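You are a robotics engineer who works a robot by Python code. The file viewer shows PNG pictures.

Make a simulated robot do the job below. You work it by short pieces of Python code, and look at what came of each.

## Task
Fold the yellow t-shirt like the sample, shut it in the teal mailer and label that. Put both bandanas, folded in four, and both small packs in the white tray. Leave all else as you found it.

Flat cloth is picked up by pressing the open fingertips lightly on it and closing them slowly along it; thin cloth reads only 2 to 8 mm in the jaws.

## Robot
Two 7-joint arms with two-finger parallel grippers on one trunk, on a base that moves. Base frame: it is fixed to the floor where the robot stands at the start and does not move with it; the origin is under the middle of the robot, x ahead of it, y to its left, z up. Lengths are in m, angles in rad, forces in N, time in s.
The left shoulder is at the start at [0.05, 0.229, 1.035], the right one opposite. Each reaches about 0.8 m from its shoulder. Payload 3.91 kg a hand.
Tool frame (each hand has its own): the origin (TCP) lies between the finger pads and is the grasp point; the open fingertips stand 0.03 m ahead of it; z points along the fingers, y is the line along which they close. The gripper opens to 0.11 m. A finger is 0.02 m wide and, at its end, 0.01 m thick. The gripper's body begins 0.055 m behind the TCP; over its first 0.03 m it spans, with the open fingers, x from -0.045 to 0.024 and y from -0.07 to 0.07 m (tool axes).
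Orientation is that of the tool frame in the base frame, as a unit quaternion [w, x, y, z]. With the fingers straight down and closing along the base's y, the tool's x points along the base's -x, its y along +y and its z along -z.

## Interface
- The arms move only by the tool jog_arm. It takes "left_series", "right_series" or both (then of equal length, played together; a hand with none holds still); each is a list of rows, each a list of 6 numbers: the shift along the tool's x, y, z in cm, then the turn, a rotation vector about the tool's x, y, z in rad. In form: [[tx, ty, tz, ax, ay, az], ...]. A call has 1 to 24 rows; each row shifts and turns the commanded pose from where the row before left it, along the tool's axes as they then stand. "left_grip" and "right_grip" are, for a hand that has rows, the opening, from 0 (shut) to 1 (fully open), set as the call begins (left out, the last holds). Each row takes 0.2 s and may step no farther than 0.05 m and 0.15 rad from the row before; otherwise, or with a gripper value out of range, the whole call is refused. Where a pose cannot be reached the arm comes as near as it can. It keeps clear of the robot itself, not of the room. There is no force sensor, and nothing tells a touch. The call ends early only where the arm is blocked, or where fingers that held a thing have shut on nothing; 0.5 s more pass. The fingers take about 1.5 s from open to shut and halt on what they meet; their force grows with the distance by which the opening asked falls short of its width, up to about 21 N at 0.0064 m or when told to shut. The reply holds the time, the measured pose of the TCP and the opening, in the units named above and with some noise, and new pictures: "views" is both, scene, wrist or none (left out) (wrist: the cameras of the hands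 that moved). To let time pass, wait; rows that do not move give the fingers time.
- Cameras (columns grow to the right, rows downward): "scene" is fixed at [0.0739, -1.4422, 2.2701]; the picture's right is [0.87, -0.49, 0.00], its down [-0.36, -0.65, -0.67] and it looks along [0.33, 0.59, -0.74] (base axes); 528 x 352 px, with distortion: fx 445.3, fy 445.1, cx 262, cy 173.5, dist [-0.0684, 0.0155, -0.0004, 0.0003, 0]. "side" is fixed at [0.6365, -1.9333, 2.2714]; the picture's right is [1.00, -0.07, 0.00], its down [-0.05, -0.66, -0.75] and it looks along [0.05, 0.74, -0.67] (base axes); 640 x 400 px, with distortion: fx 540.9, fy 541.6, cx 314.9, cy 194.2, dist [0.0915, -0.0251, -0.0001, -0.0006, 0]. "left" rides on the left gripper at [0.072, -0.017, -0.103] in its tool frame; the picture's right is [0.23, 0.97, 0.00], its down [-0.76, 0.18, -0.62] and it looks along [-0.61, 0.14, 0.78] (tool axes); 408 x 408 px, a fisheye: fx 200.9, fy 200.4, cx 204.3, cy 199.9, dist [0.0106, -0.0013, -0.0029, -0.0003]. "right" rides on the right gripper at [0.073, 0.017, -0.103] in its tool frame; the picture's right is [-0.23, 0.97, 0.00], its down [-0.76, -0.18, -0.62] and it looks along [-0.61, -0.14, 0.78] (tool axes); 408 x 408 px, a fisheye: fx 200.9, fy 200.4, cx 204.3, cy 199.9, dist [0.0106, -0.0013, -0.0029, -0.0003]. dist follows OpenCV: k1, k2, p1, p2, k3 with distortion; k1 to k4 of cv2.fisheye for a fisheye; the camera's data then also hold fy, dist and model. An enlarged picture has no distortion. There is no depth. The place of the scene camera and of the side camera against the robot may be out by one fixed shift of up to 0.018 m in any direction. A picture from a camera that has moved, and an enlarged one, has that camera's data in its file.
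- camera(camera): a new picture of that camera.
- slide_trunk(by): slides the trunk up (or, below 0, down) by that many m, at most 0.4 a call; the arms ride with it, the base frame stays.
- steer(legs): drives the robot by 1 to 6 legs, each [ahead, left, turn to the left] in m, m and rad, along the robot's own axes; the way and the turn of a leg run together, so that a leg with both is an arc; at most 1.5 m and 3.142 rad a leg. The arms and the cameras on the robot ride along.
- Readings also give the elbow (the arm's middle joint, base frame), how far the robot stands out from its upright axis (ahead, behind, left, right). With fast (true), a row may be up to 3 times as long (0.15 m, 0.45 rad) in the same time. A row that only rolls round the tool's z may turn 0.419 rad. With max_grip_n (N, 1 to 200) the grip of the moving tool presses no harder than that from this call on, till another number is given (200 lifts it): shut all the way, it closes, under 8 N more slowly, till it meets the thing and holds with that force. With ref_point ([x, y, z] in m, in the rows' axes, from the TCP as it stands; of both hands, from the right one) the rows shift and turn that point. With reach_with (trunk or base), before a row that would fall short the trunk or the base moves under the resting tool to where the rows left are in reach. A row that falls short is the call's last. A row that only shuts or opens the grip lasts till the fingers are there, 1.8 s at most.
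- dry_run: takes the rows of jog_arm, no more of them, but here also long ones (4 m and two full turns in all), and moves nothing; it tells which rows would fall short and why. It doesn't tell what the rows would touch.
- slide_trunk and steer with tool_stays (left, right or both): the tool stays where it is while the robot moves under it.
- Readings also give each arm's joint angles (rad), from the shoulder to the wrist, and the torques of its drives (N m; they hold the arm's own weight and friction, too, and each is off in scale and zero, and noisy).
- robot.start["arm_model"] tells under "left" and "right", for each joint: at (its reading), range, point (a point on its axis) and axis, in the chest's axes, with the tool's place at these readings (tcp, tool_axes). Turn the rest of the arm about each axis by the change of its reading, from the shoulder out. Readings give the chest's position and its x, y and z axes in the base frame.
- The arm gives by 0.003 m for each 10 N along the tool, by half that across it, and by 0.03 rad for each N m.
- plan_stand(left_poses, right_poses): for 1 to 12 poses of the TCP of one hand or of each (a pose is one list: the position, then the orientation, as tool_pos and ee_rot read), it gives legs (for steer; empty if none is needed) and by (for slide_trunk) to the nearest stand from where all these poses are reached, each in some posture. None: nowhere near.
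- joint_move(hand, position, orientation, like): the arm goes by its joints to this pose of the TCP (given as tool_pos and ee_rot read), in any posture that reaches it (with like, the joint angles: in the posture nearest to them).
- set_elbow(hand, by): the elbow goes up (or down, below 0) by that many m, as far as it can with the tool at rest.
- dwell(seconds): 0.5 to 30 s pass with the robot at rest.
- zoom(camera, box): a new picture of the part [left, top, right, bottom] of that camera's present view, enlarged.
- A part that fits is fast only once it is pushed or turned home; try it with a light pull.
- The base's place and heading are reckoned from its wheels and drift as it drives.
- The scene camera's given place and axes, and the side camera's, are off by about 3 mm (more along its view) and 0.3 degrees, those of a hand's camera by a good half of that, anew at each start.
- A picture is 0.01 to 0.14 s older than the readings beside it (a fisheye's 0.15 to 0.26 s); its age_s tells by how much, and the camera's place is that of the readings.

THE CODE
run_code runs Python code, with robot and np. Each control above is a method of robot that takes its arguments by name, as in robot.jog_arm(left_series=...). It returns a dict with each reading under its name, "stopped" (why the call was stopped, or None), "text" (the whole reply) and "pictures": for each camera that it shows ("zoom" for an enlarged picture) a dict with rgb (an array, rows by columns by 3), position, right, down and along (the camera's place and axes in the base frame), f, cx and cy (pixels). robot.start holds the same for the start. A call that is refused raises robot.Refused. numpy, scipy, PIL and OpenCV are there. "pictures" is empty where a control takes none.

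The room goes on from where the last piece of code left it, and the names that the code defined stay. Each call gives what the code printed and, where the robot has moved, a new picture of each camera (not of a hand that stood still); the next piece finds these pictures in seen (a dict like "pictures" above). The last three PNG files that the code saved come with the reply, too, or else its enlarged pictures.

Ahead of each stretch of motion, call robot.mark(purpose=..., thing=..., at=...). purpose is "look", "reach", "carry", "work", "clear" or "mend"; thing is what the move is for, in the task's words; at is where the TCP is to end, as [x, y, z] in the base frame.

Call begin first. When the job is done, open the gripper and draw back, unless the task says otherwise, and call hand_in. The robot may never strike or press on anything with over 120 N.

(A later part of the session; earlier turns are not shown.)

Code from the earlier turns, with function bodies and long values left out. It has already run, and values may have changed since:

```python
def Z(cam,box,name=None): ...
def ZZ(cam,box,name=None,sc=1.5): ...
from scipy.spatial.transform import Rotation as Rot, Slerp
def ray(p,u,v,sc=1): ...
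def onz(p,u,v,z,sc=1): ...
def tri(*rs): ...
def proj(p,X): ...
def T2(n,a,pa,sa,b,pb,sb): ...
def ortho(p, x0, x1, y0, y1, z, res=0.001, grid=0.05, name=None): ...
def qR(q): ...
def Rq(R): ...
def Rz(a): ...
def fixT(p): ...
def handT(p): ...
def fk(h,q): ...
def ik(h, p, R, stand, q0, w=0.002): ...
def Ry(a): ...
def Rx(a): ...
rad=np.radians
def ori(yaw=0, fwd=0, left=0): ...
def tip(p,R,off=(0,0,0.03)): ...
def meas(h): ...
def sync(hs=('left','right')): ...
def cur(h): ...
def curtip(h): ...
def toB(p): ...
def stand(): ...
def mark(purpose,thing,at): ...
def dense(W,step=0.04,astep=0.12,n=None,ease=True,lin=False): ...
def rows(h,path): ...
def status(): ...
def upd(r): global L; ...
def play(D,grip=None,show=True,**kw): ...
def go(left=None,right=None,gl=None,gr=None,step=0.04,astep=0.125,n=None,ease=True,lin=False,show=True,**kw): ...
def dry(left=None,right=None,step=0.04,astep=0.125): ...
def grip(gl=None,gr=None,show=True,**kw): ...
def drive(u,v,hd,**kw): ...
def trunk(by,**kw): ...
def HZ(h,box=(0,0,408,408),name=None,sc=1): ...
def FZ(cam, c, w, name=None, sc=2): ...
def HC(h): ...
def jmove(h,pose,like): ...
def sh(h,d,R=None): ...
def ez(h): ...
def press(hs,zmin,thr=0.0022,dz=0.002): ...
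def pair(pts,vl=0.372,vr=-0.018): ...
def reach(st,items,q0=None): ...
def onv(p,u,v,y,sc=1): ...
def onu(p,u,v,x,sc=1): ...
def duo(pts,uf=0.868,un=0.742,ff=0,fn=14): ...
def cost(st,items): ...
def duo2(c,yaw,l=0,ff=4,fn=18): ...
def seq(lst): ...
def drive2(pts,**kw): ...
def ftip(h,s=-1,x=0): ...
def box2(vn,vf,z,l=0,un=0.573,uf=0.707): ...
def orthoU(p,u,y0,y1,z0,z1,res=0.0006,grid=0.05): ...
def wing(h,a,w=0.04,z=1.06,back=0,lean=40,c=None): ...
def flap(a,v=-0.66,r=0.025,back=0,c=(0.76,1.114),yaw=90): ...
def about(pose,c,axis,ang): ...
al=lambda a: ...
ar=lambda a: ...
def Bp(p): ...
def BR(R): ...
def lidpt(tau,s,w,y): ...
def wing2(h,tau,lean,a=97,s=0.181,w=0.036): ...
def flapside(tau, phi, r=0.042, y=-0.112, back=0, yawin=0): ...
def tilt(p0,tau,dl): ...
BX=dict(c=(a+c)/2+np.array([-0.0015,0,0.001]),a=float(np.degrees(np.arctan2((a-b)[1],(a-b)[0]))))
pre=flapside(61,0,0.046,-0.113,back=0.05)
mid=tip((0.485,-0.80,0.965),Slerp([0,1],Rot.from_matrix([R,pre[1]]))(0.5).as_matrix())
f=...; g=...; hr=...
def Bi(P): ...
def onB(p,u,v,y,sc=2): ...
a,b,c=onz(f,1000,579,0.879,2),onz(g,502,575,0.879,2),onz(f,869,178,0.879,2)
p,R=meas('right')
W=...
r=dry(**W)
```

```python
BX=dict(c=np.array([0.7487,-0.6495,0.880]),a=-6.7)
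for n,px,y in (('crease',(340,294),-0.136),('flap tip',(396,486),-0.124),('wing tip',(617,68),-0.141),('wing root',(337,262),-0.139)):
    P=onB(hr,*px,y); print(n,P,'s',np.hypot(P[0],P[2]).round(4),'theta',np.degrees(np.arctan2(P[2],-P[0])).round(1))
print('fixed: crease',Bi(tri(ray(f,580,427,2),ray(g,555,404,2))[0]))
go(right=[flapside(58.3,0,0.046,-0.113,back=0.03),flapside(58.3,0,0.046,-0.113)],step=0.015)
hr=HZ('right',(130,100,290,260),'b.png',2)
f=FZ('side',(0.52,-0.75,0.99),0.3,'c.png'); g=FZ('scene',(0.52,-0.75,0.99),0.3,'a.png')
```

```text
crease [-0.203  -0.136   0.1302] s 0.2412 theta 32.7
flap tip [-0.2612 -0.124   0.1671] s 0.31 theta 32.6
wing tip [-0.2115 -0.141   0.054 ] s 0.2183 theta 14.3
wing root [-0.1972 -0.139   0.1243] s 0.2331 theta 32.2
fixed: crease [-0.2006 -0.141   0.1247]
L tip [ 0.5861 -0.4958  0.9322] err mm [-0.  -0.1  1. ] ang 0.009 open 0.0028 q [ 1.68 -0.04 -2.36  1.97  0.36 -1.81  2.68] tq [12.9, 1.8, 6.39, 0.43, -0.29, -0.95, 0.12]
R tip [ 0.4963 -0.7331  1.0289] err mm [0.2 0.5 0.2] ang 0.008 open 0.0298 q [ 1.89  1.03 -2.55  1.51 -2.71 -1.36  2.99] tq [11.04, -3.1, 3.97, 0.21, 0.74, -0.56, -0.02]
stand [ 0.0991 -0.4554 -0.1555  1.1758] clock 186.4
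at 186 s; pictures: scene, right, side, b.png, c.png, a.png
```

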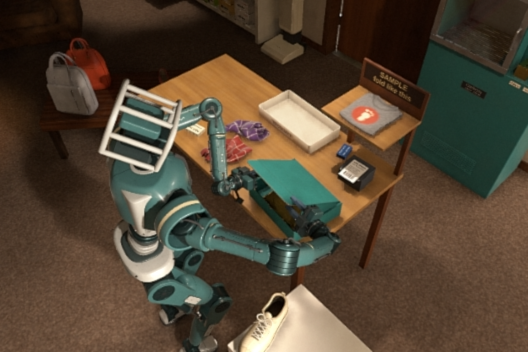

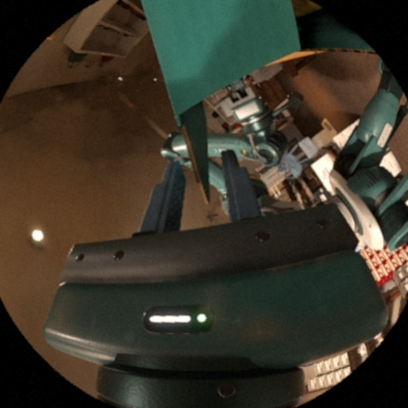

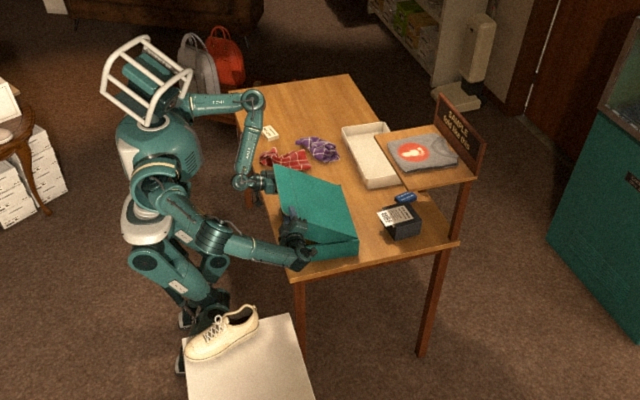

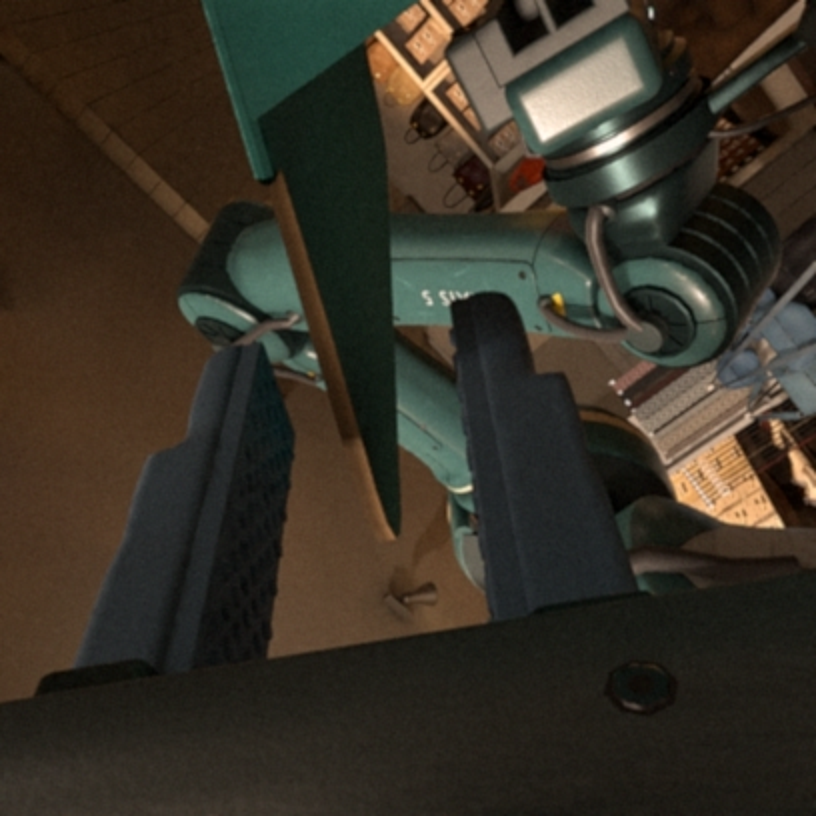

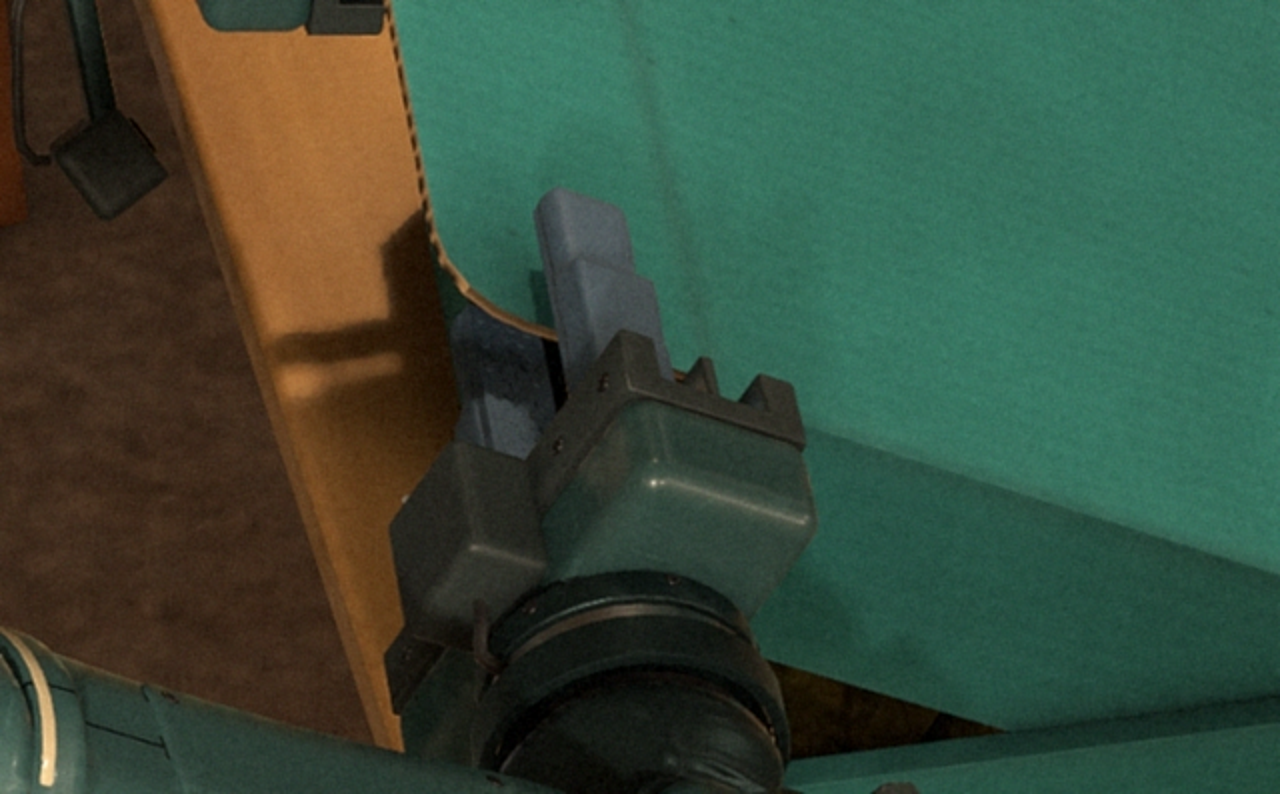

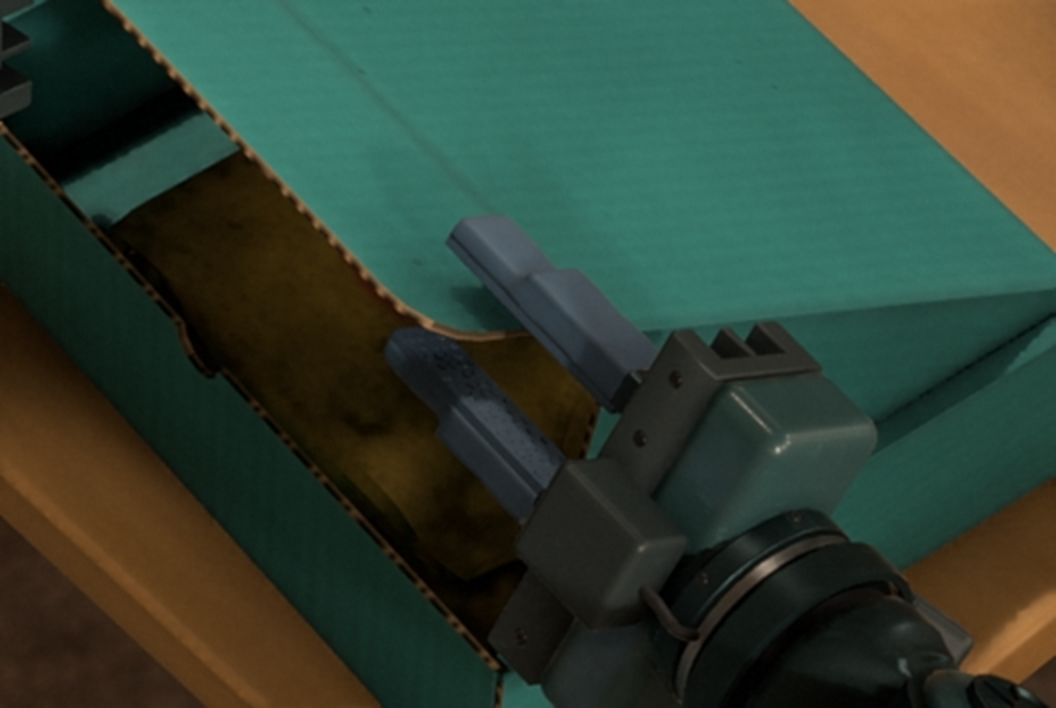

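```python
grip(gr=0,max_grip_n=13)
hr=HZ('right',(110,40,330,260),'b.png',2)
```

```text
L tip [ 0.5859 -0.4955  0.9314] err mm [-0.3  0.1  0.2] ang 0.009 open 0.0028 q [ 1.68 -0.04 -2.36  1.96  0.36 -1.81  2.68] tq [13.56, 1.99, 6.43, -0.01, -0.4, -1.28, 0.07]
R tip [ 0.4967 -0.7335  1.0291] err mm [0.5 0.1 0.3] ang 0.009 open 0.0025 q [ 1.89  1.03 -2.55  1.51 -2.71 -1.37  2.99] tq [9.99, -3.08, 3.24, 0.47, 0.45, -0.56, 0.06]
stand [ 0.0991 -0.4554 -0.1555  1.1757] clock 187.5
at 188 s; pictures: scene, right, side, b.png
```

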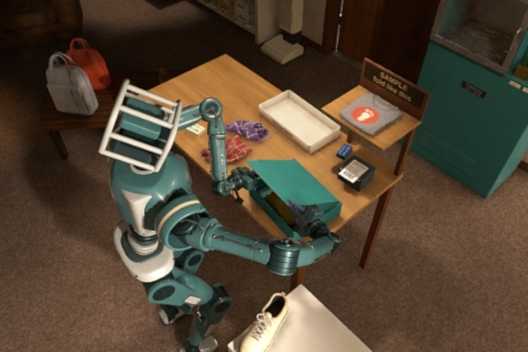

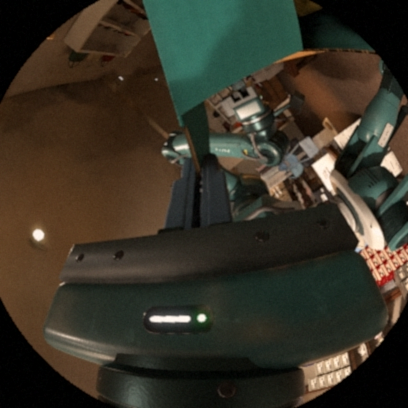

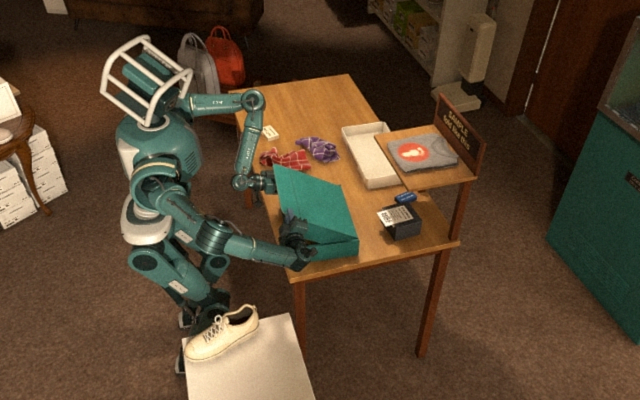

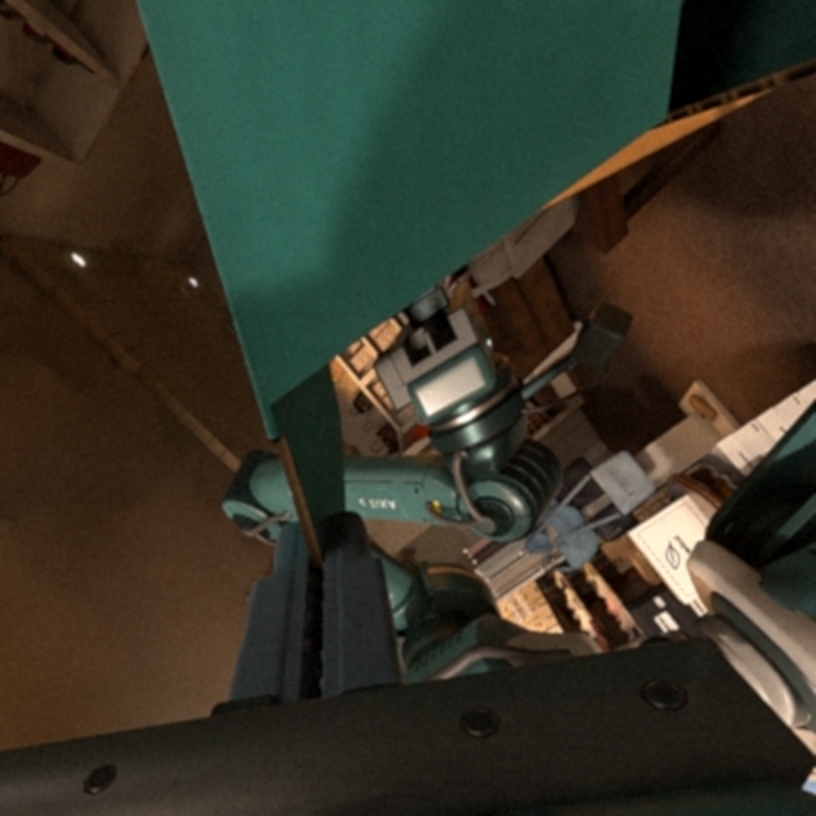

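```python
def ontool(h,c,u,v,ax,val,sc=2):
    p,R=meas(h); o,d=ray(c,u,v,sc); o=R.T@(o-p); d=R.T@d; return o+d*(val-o[ax])/d[ax]
print('crease',ontool('right',hr,283,438,2,0.007),ontool('right',hr,283,438,1,0.0),'root',ontool('right',hr,272,403,2,0.004),'wing tip',ontool('right',hr,667,120,2,0.002))
p,R=cur('left'); OP=ori(-5,15,-15)
tp=p+0.03*R[:,2]
W=dict(left=[(p-0.043*R[:,2],R),tip((0.545,-0.44,0.945),ori(5,70,0)),tip((0.55,-0.425,1.02),ori(0,42,-6)),tip((0.565,-0.50,1.06),ori(-5,22,-12)),tip((0.567,-0.57,1.025),OP)])
r=dry(**W,step=0.03)
if 'short' not in r['text']:
    mark('reach','teal mailer',(0.567,-0.57,0.965))
    grip(gl=0.028,show=False,max_grip_n=200)
    go(**W,step=0.03)
    f=FZ('side',(0.58,-0.70,0.95),0.62,'c.png'); g=FZ('scene',(0.58,-0.66,0.95),0.62,'a.png')
```

```text
crease [ 0.041  -0.0011  0.007 ] [0.0429 0.     0.0005] root [ 0.049  -0.0008  0.004 ] wing tip [0.0739 0.0687 0.002 ]
rows 14 every row is in reach
L tip [ 0.5669 -0.5697  1.0249] err mm [-0.1  0.3 -0.1] ang 0.002 open 0.0279 q [ 1.91  0.26 -1.79  1.69  1.61 -1.15  1.55] tq [14.59, 2.87, 9.62, -1.57, -0.23, 0.29, 0.02]
R tip [ 0.4963 -0.7336  1.0287] err mm [ 0.1  0.  -0.1] ang 0.008 open 0.0022 q [ 1.89  1.03 -2.55  1.51 -2.71 -1.37  2.99] tq [9.76, -4.04, 3.61, -0.5, 0.71, -0.41, 0.05]
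stand [ 0.0991 -0.4554 -0.1555  1.1758] clock 191.5
at 192 s; pictures: scene, left, side, c.png, a.png
```

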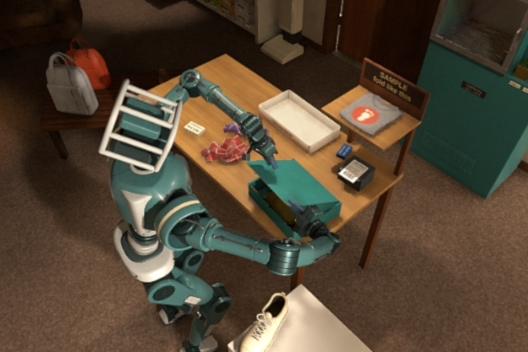

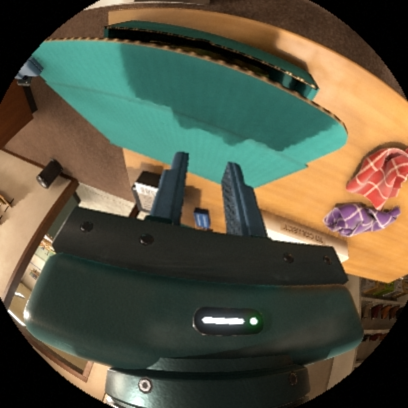

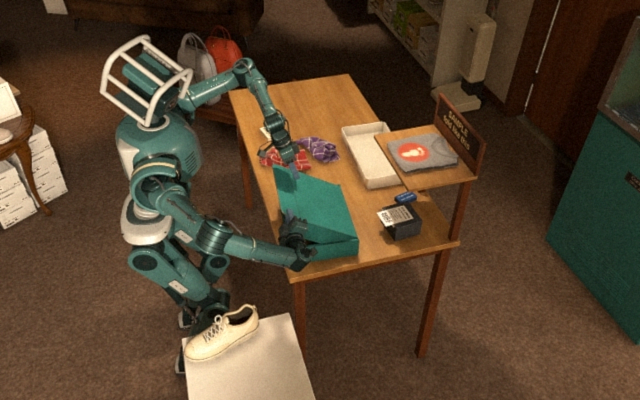

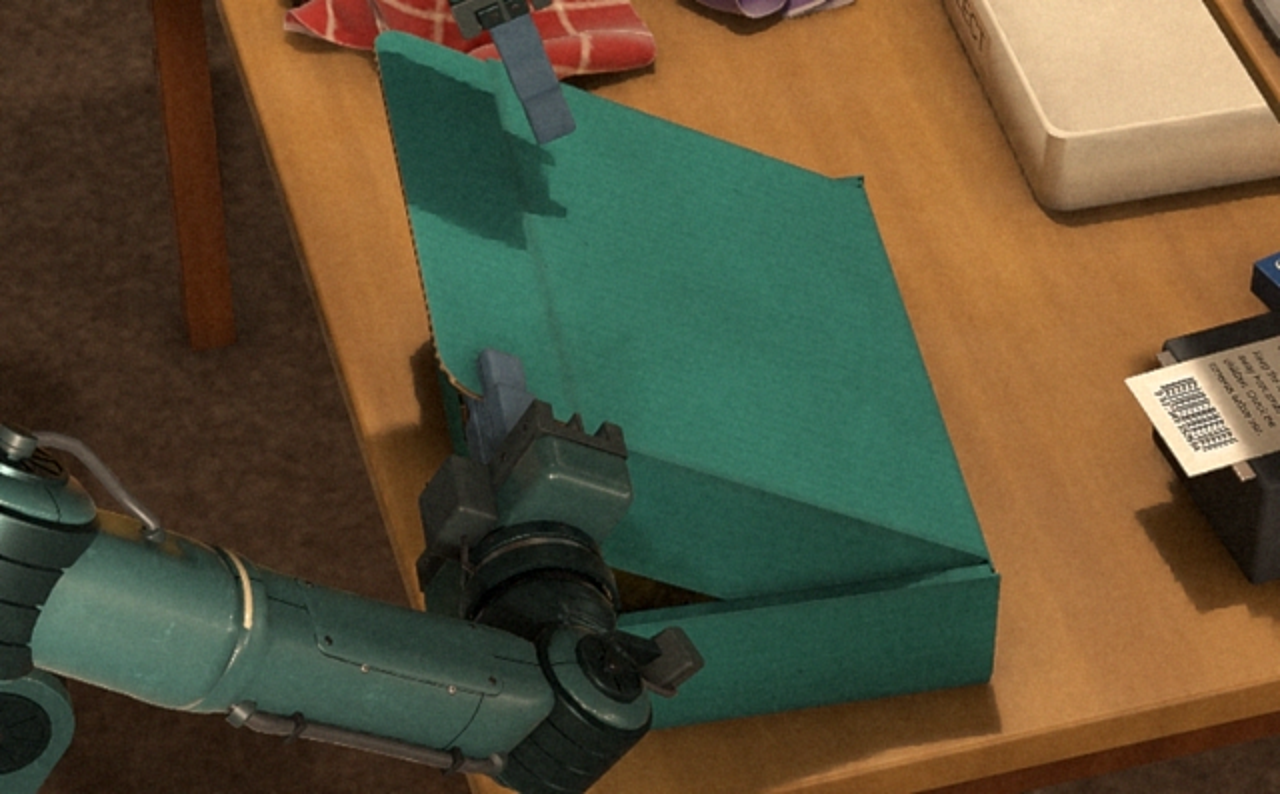

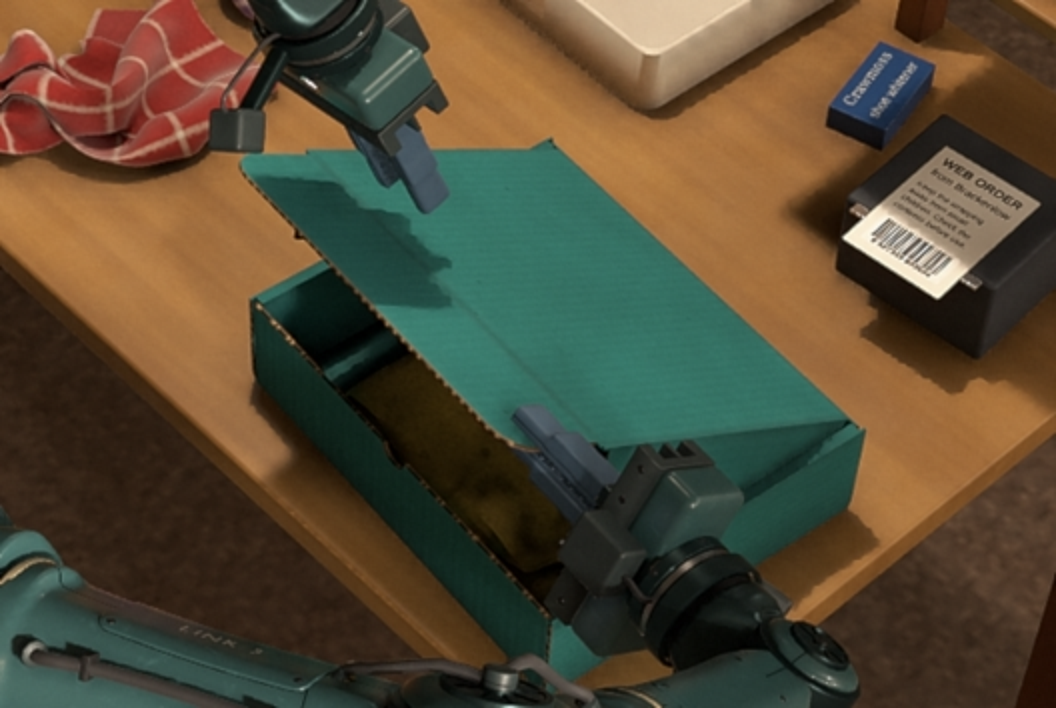

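```python
F0=cur('right'); C0=F0[0]+F0[1]@np.array([0.041,0,0]); H0=C0+0.2355*F0[1][:,0]; print(C0,H0); H0[2]=0.882
hax=-F0[1][:,2].copy(); hax[2]=0; hax/=np.linalg.norm(hax)
d=C0-H0; d=d-hax*(d@hax); TH0=np.degrees(np.arcsin(d[2]/np.linalg.norm(d))); print(TH0,np.linalg.norm(d))
def fl(theta,phi): return about(about(F0,C0,hax,phi),H0,hax,TH0-theta)
PH=((30,20),(28,45),(25,72),(22,95),(21,103))
W=dict(right=[fl(*a) for a in PH],left=[tip((0.567,-0.57,0.885+0.19*np.tan(rad(t))+0.022),OP) for t,_ in PH])
r=dry(**W,astep=0.11)
if 'short' not in r['text']:
    mark('work','teal mailer',fl(13.5,103)[0])
    go(**W,astep=0.11,gl=0.015)
    hr=HZ('right',(110,90,310,290),'b.png',2)
    f=FZ('side',(0.55,-0.70,0.92),0.4,'c.png'); g=FZ('scene',(0.55,-0.64,0.92),0.45,'a.png')
```

```text
[ 0.5275 -0.7675  1.0072] [ 0.7265 -0.7909  0.8834]
31.99209328310094 0.2362469096249139
rows 20 every row is in reach
L tip [ 0.5671 -0.5704  0.9797] err mm [ 0.1 -0.3 -0.2] ang 0.003 open 0.0149 q [ 1.84  0.25 -1.85  1.7   1.52 -1.08  1.6 ] tq [15.13, 1.75, 9.36, -1.76, -0.14, 0.14, 0.11]
R tip [ 0.5054 -0.735   0.9248] err mm [ 0.  -0.3 -0.9] ang 0.017 open 0.0105 q [ 1.35  0.97 -2.11  1.25 -2.88 -1.4   0.99] tq [12.77, 0.79, 4.53, 0.65, 1.23, -1.17, -0.45]
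stand [ 0.0991 -0.4554 -0.1555  1.175 ] clock 196.2
at 196 s; pictures: scene, right, left, side, b.png, c.png, a.png
```

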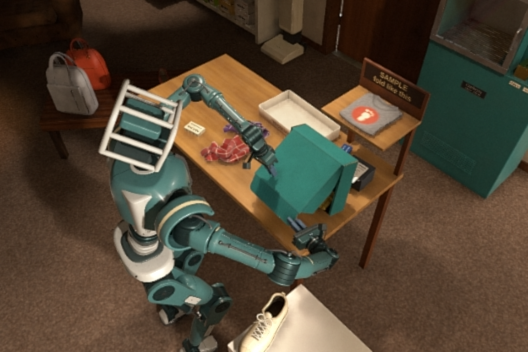

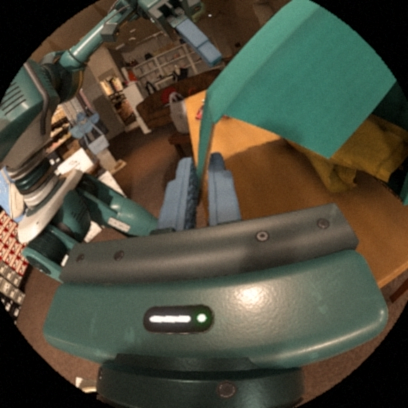

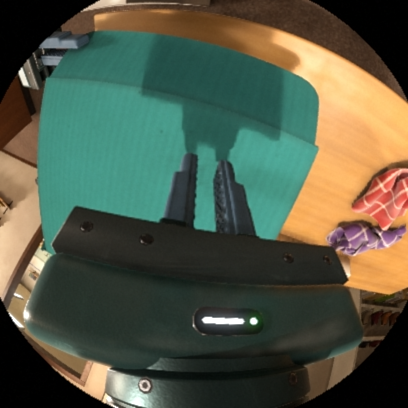

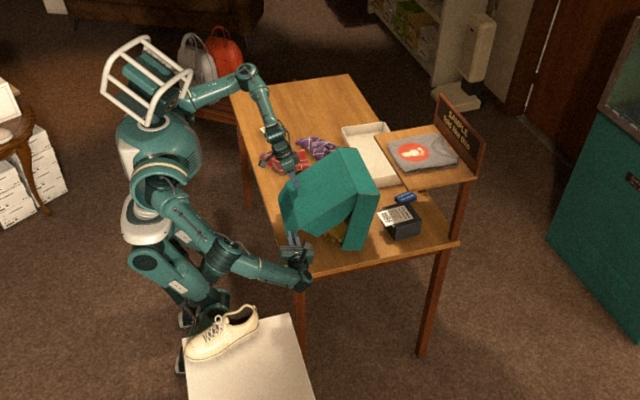

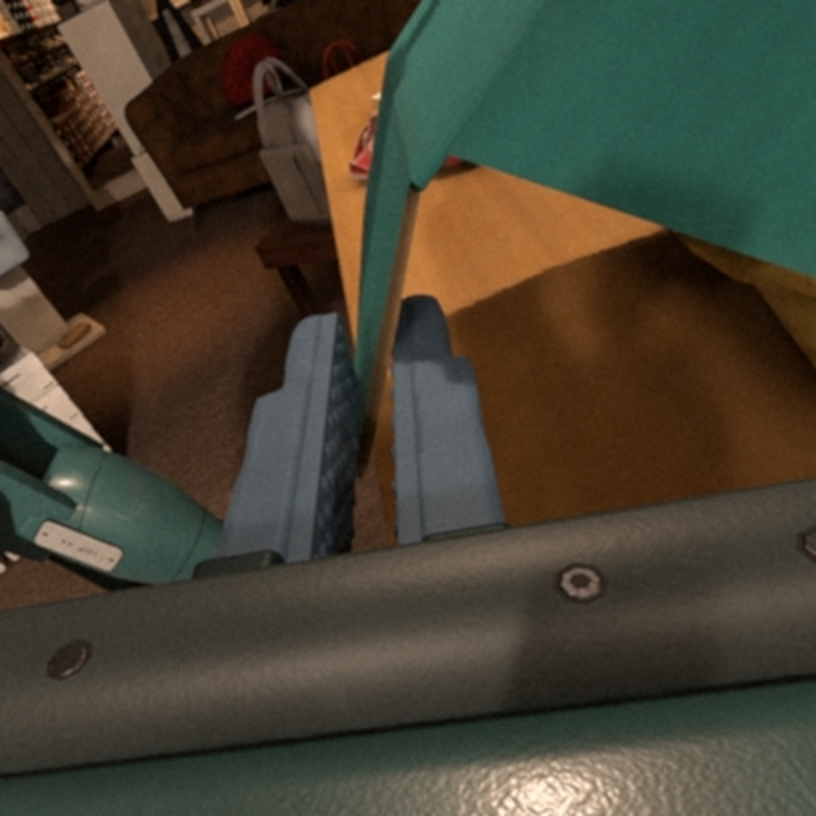

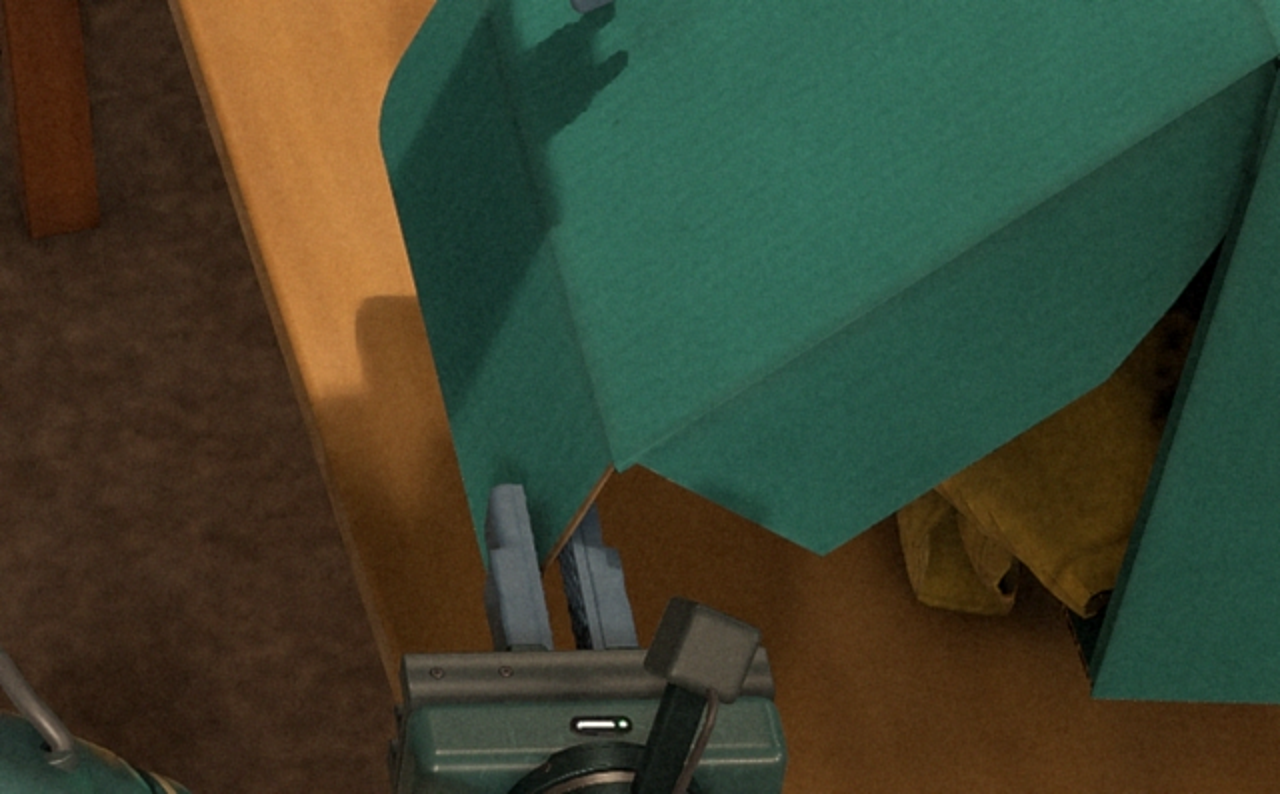

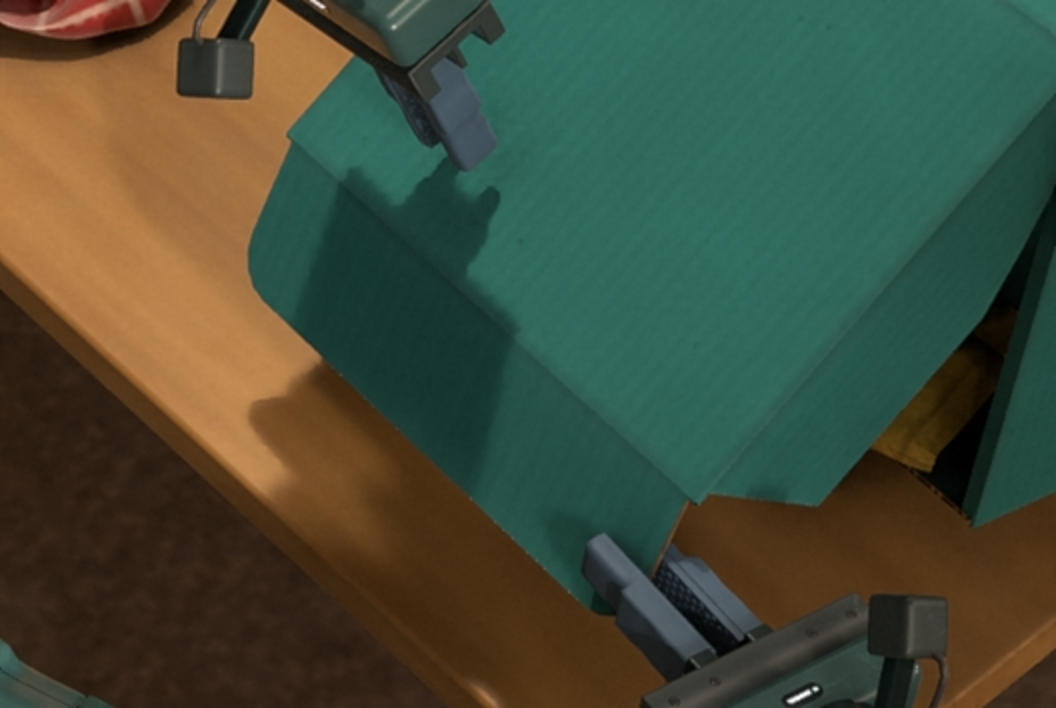

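```python
f=FZ('side',(0.70,-0.68,0.92),0.7,'c.png'); g=FZ('scene',(0.70,-0.66,0.92),0.7,'a.png'); hr=HZ('right',(200,40,408,248),'b.png',2)
```

```text
at 196 s; pictures: c.png, a.png, b.png
```

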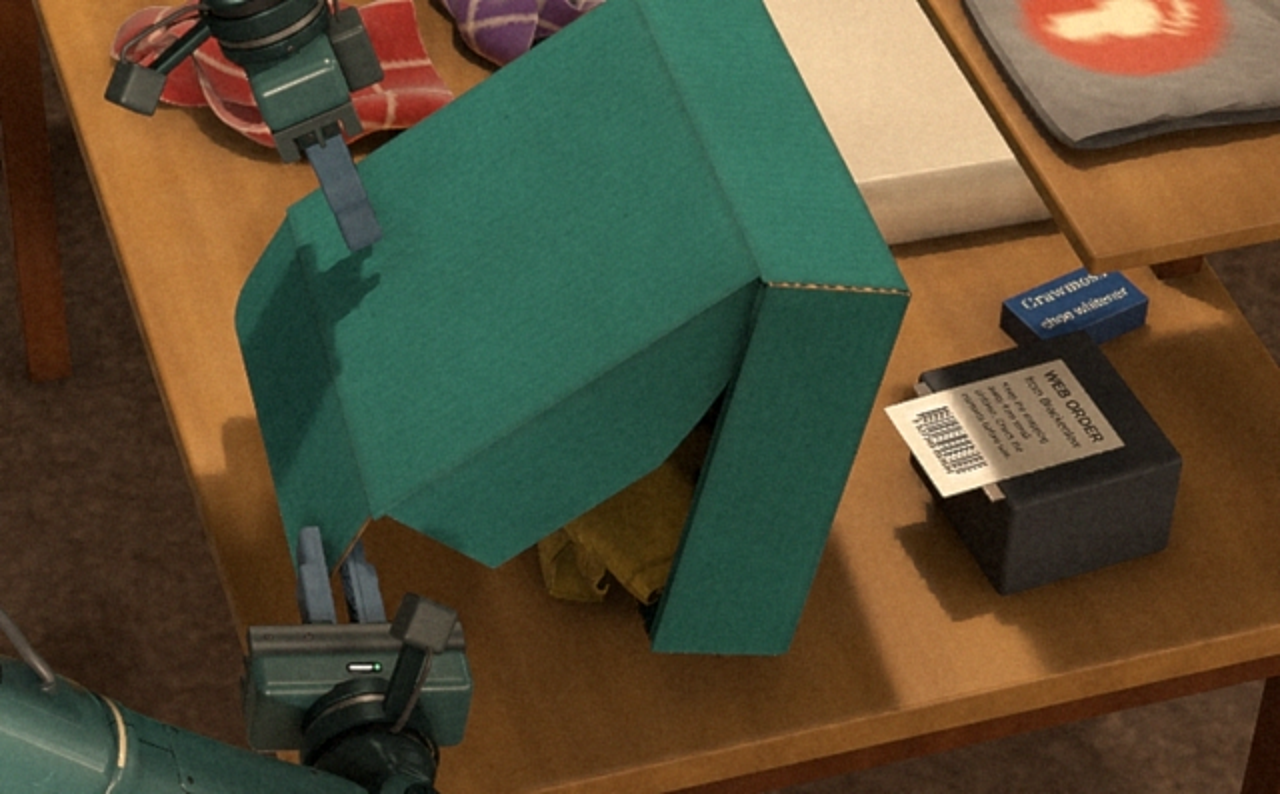

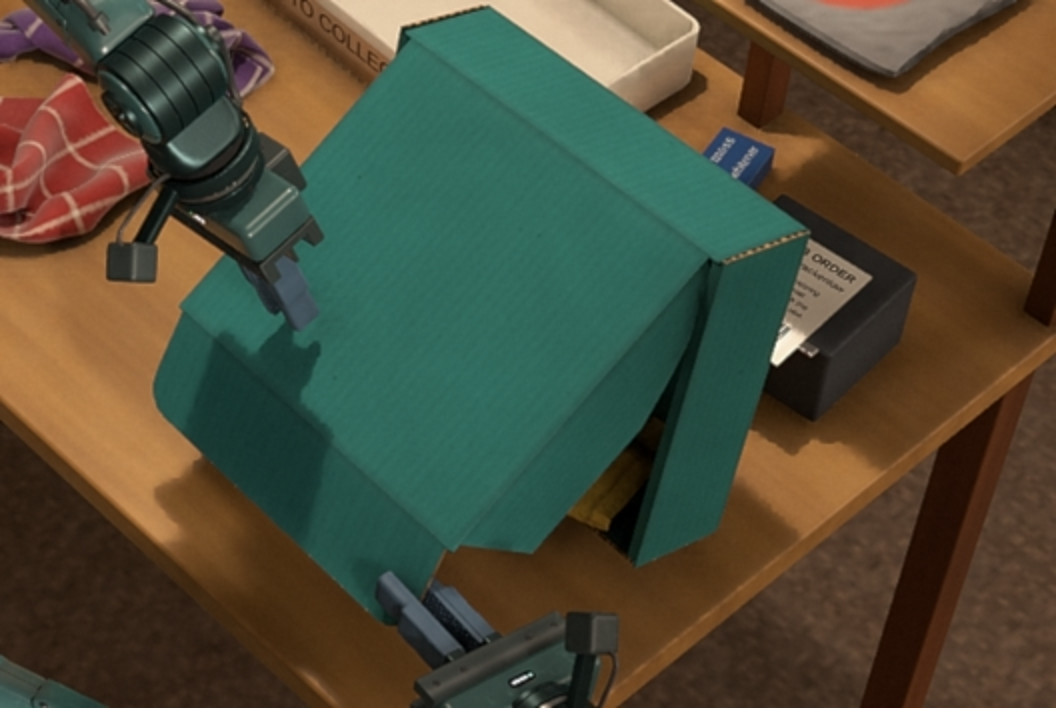

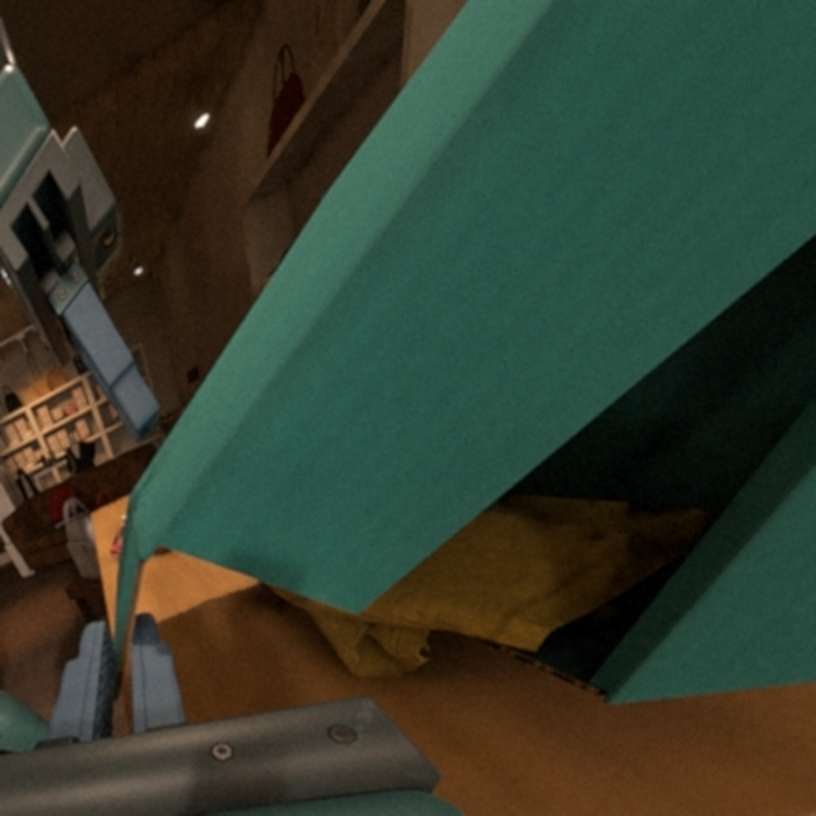

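```python
FZ('side',(0.65,-0.65,0.9),0.7,'a.png')
FZ('scene',(0.65,-0.65,0.9),0.7,'b.png')
print(status())
```

```text
L tip [ 0.5671 -0.5704  0.9797] err mm [ 0.1 -0.3 -0.2] ang 0.003 open 0.0149 q [ 1.84  0.25 -1.85  1.7   1.52 -1.08  1.6 ] tq [15.13, 1.75, 9.36, -1.76, -0.14, 0.14, 0.11]
R tip [ 0.5054 -0.735   0.9248] err mm [ 0.  -0.3 -0.9] ang 0.017 open 0.0105 q [ 1.35  0.97 -2.11  1.25 -2.88 -1.4   0.99] tq [12.77, 0.79, 4.53, 0.65, 1.23, -1.17, -0.45]
stand [ 0.0991 -0.4554 -0.1555  1.175 ] clock 196.2
None
at 196 s; pictures: a.png, b.png
```

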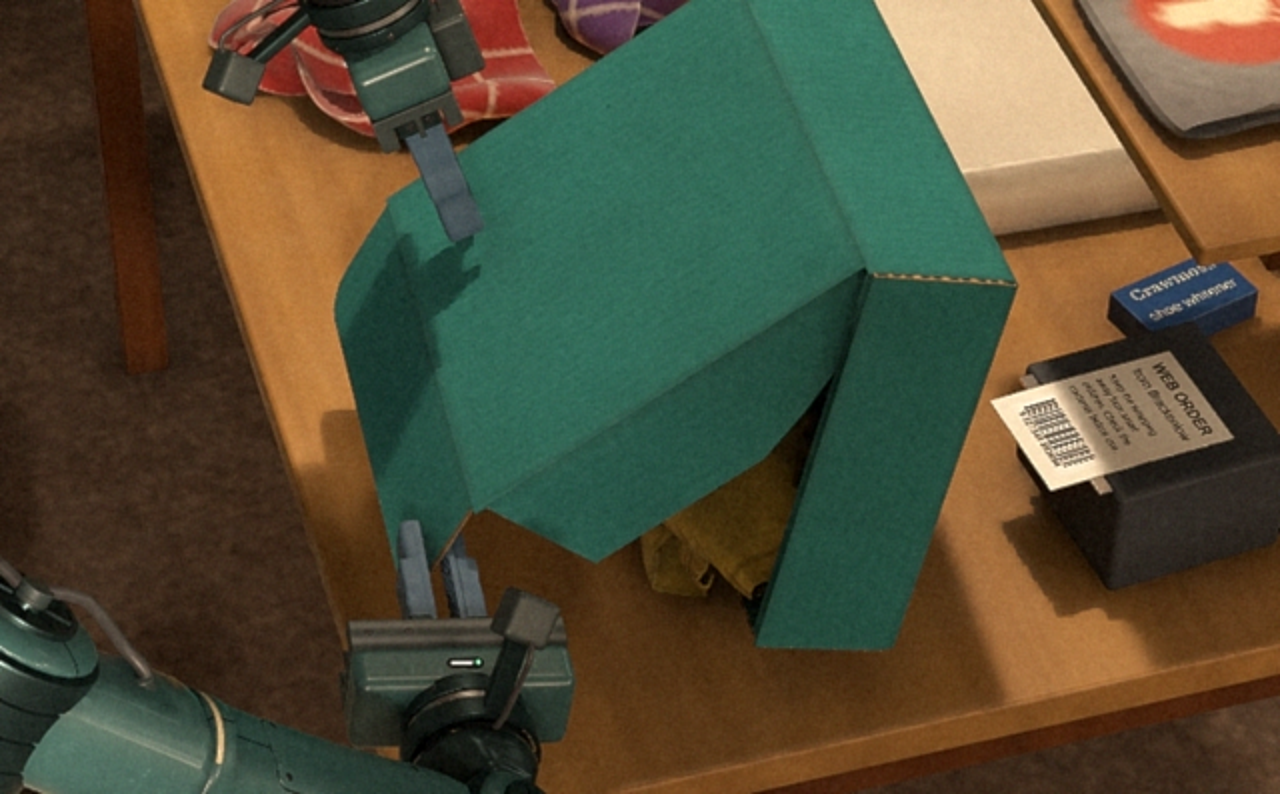

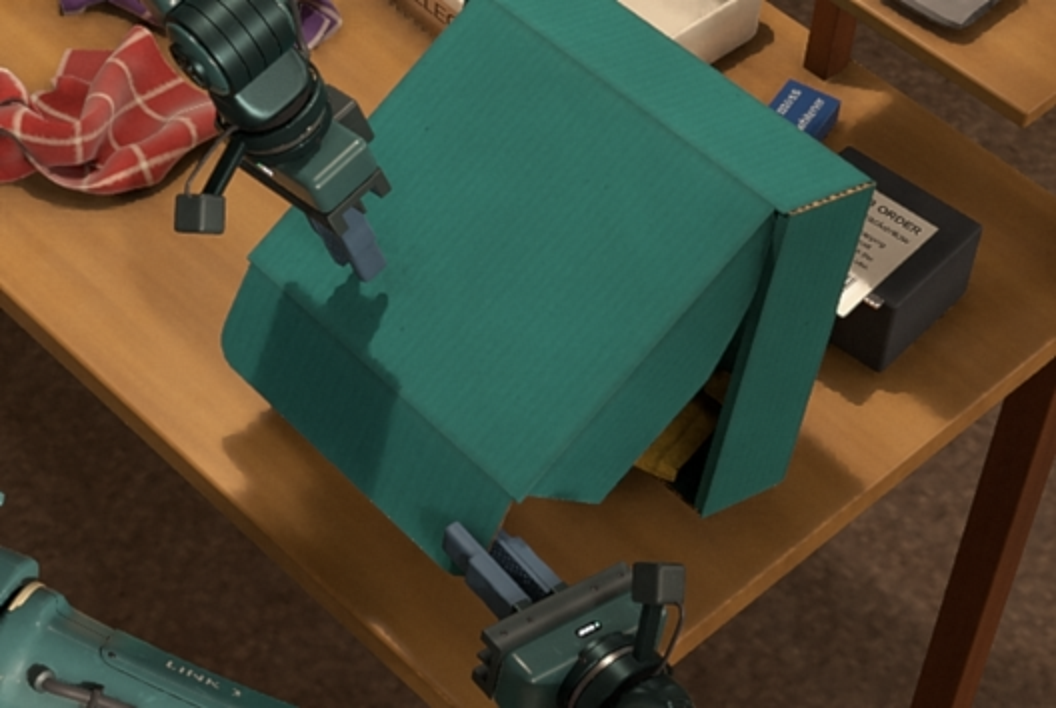

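```python
pr=HZ('right',(0,0,408,408),'a.png',1.5)
pl=HZ('left',(0,0,408,408),'b.png',1.5)
print(pr['rgb'].shape)
```

```text
(408, 408, 3)
at 196 s; pictures: a.png, b.png
```

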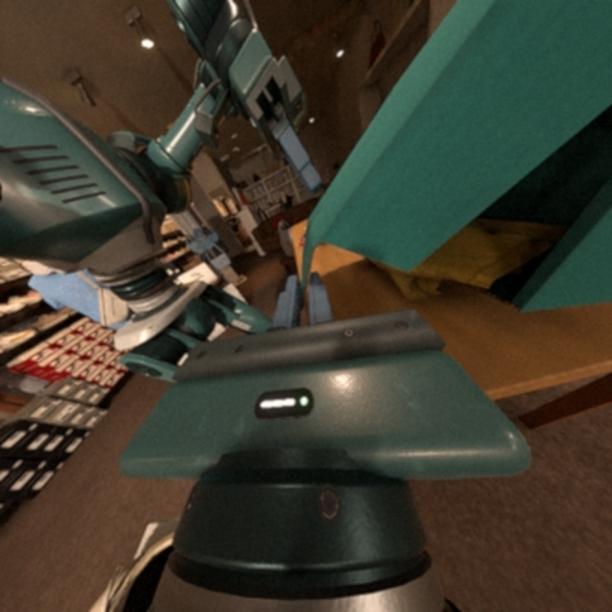

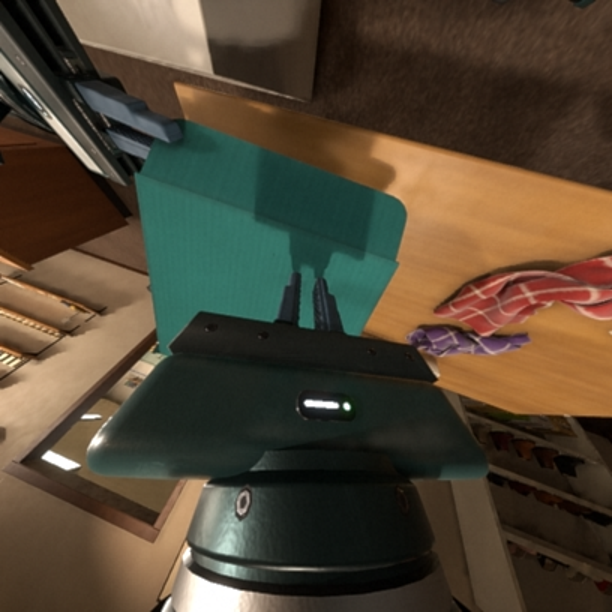

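```python
ps=FZ('side',(0.65,-0.65,0.9),0.7); pc=FZ('scene',(0.65,-0.65,0.9),0.7)
pts={'hingeR':((868,272),(780,212)),'backbotR':((1016,286),(875,185)),'fronttopR':((757,647),(703,518)),'frontbotR':((893,650),(783,483)),'creaseR':((472,510),(518,498)),'wingR':((598,562),(603,502)),'creaseL':((388,198),(248,258))}
K={}
for k,(a,b) in pts.items():
    x,e=tri(ray(ps,*a,2),ray(pc,*b,2)); K[k]=x; print(k,np.round(x,4),e)
print(hax,H0,C0,F0)
for n,(a,b) in {'hinge-crease':('hingeR','creaseR'),'side top':('hingeR','fronttopR'),'back wall':('hingeR','backbotR'),'bottom':('backbotR','frontbotR'),'front':('fronttopR','frontbotR')}.items():
    d=K[b]-K[a]; print(n,np.round(d,4),round(np.linalg.norm(d),4),'elev',np.degrees(np.arctan2(d[2],np.hypot(d[0],d[1]))))
FZ('side',(0.66,-0.68,0.84),0.25,'a.png')
HZ('right',(230,110,408,230),'b.png',2)
```

```text
hingeR [ 0.7294 -0.7718  1.0776] 0.0009
backbotR [ 0.8035 -0.7866  1.0622] 0.0007
fronttopR [ 0.6704 -0.7984  0.8485] 0.0009
frontbotR [ 0.7456 -0.8046  0.8286] 0.0001
creaseR [ 0.5259 -0.7632  0.9595] 0.0016
wingR [ 0.5877 -0.7795  0.9189] 0.0009
creaseL [ 0.5487 -0.4852  0.9326] 0.0005
[-0.1167 -0.9932  0.    ] [ 0.7265 -0.7909  0.882 ] [ 0.5275 -0.7675  1.0072] (array([ 0.4929, -0.7634,  1.0287]), array([[ 0.845 , -0.5219,  0.1167],
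       [-0.0993,  0.0613,  0.9932],
       [-0.5255, -0.8508,  0.    ]]))
hinge-crease [-0.2035  0.0086 -0.1181] 0.2355 elev -30.11040646724841
side top [-0.059  -0.0266 -0.2291] 0.2381 elev -74.2180808273109
back wall [ 0.0741 -0.0149 -0.0153] 0.0771 elev -11.474565457590117
bottom [-0.0579 -0.0179 -0.2336] 0.2414 elev -75.45980005261468
front [ 0.0753 -0.0062 -0.0199] 0.0781 elev -14.761078349437247
at 196 s; pictures: a.png, b.png
```

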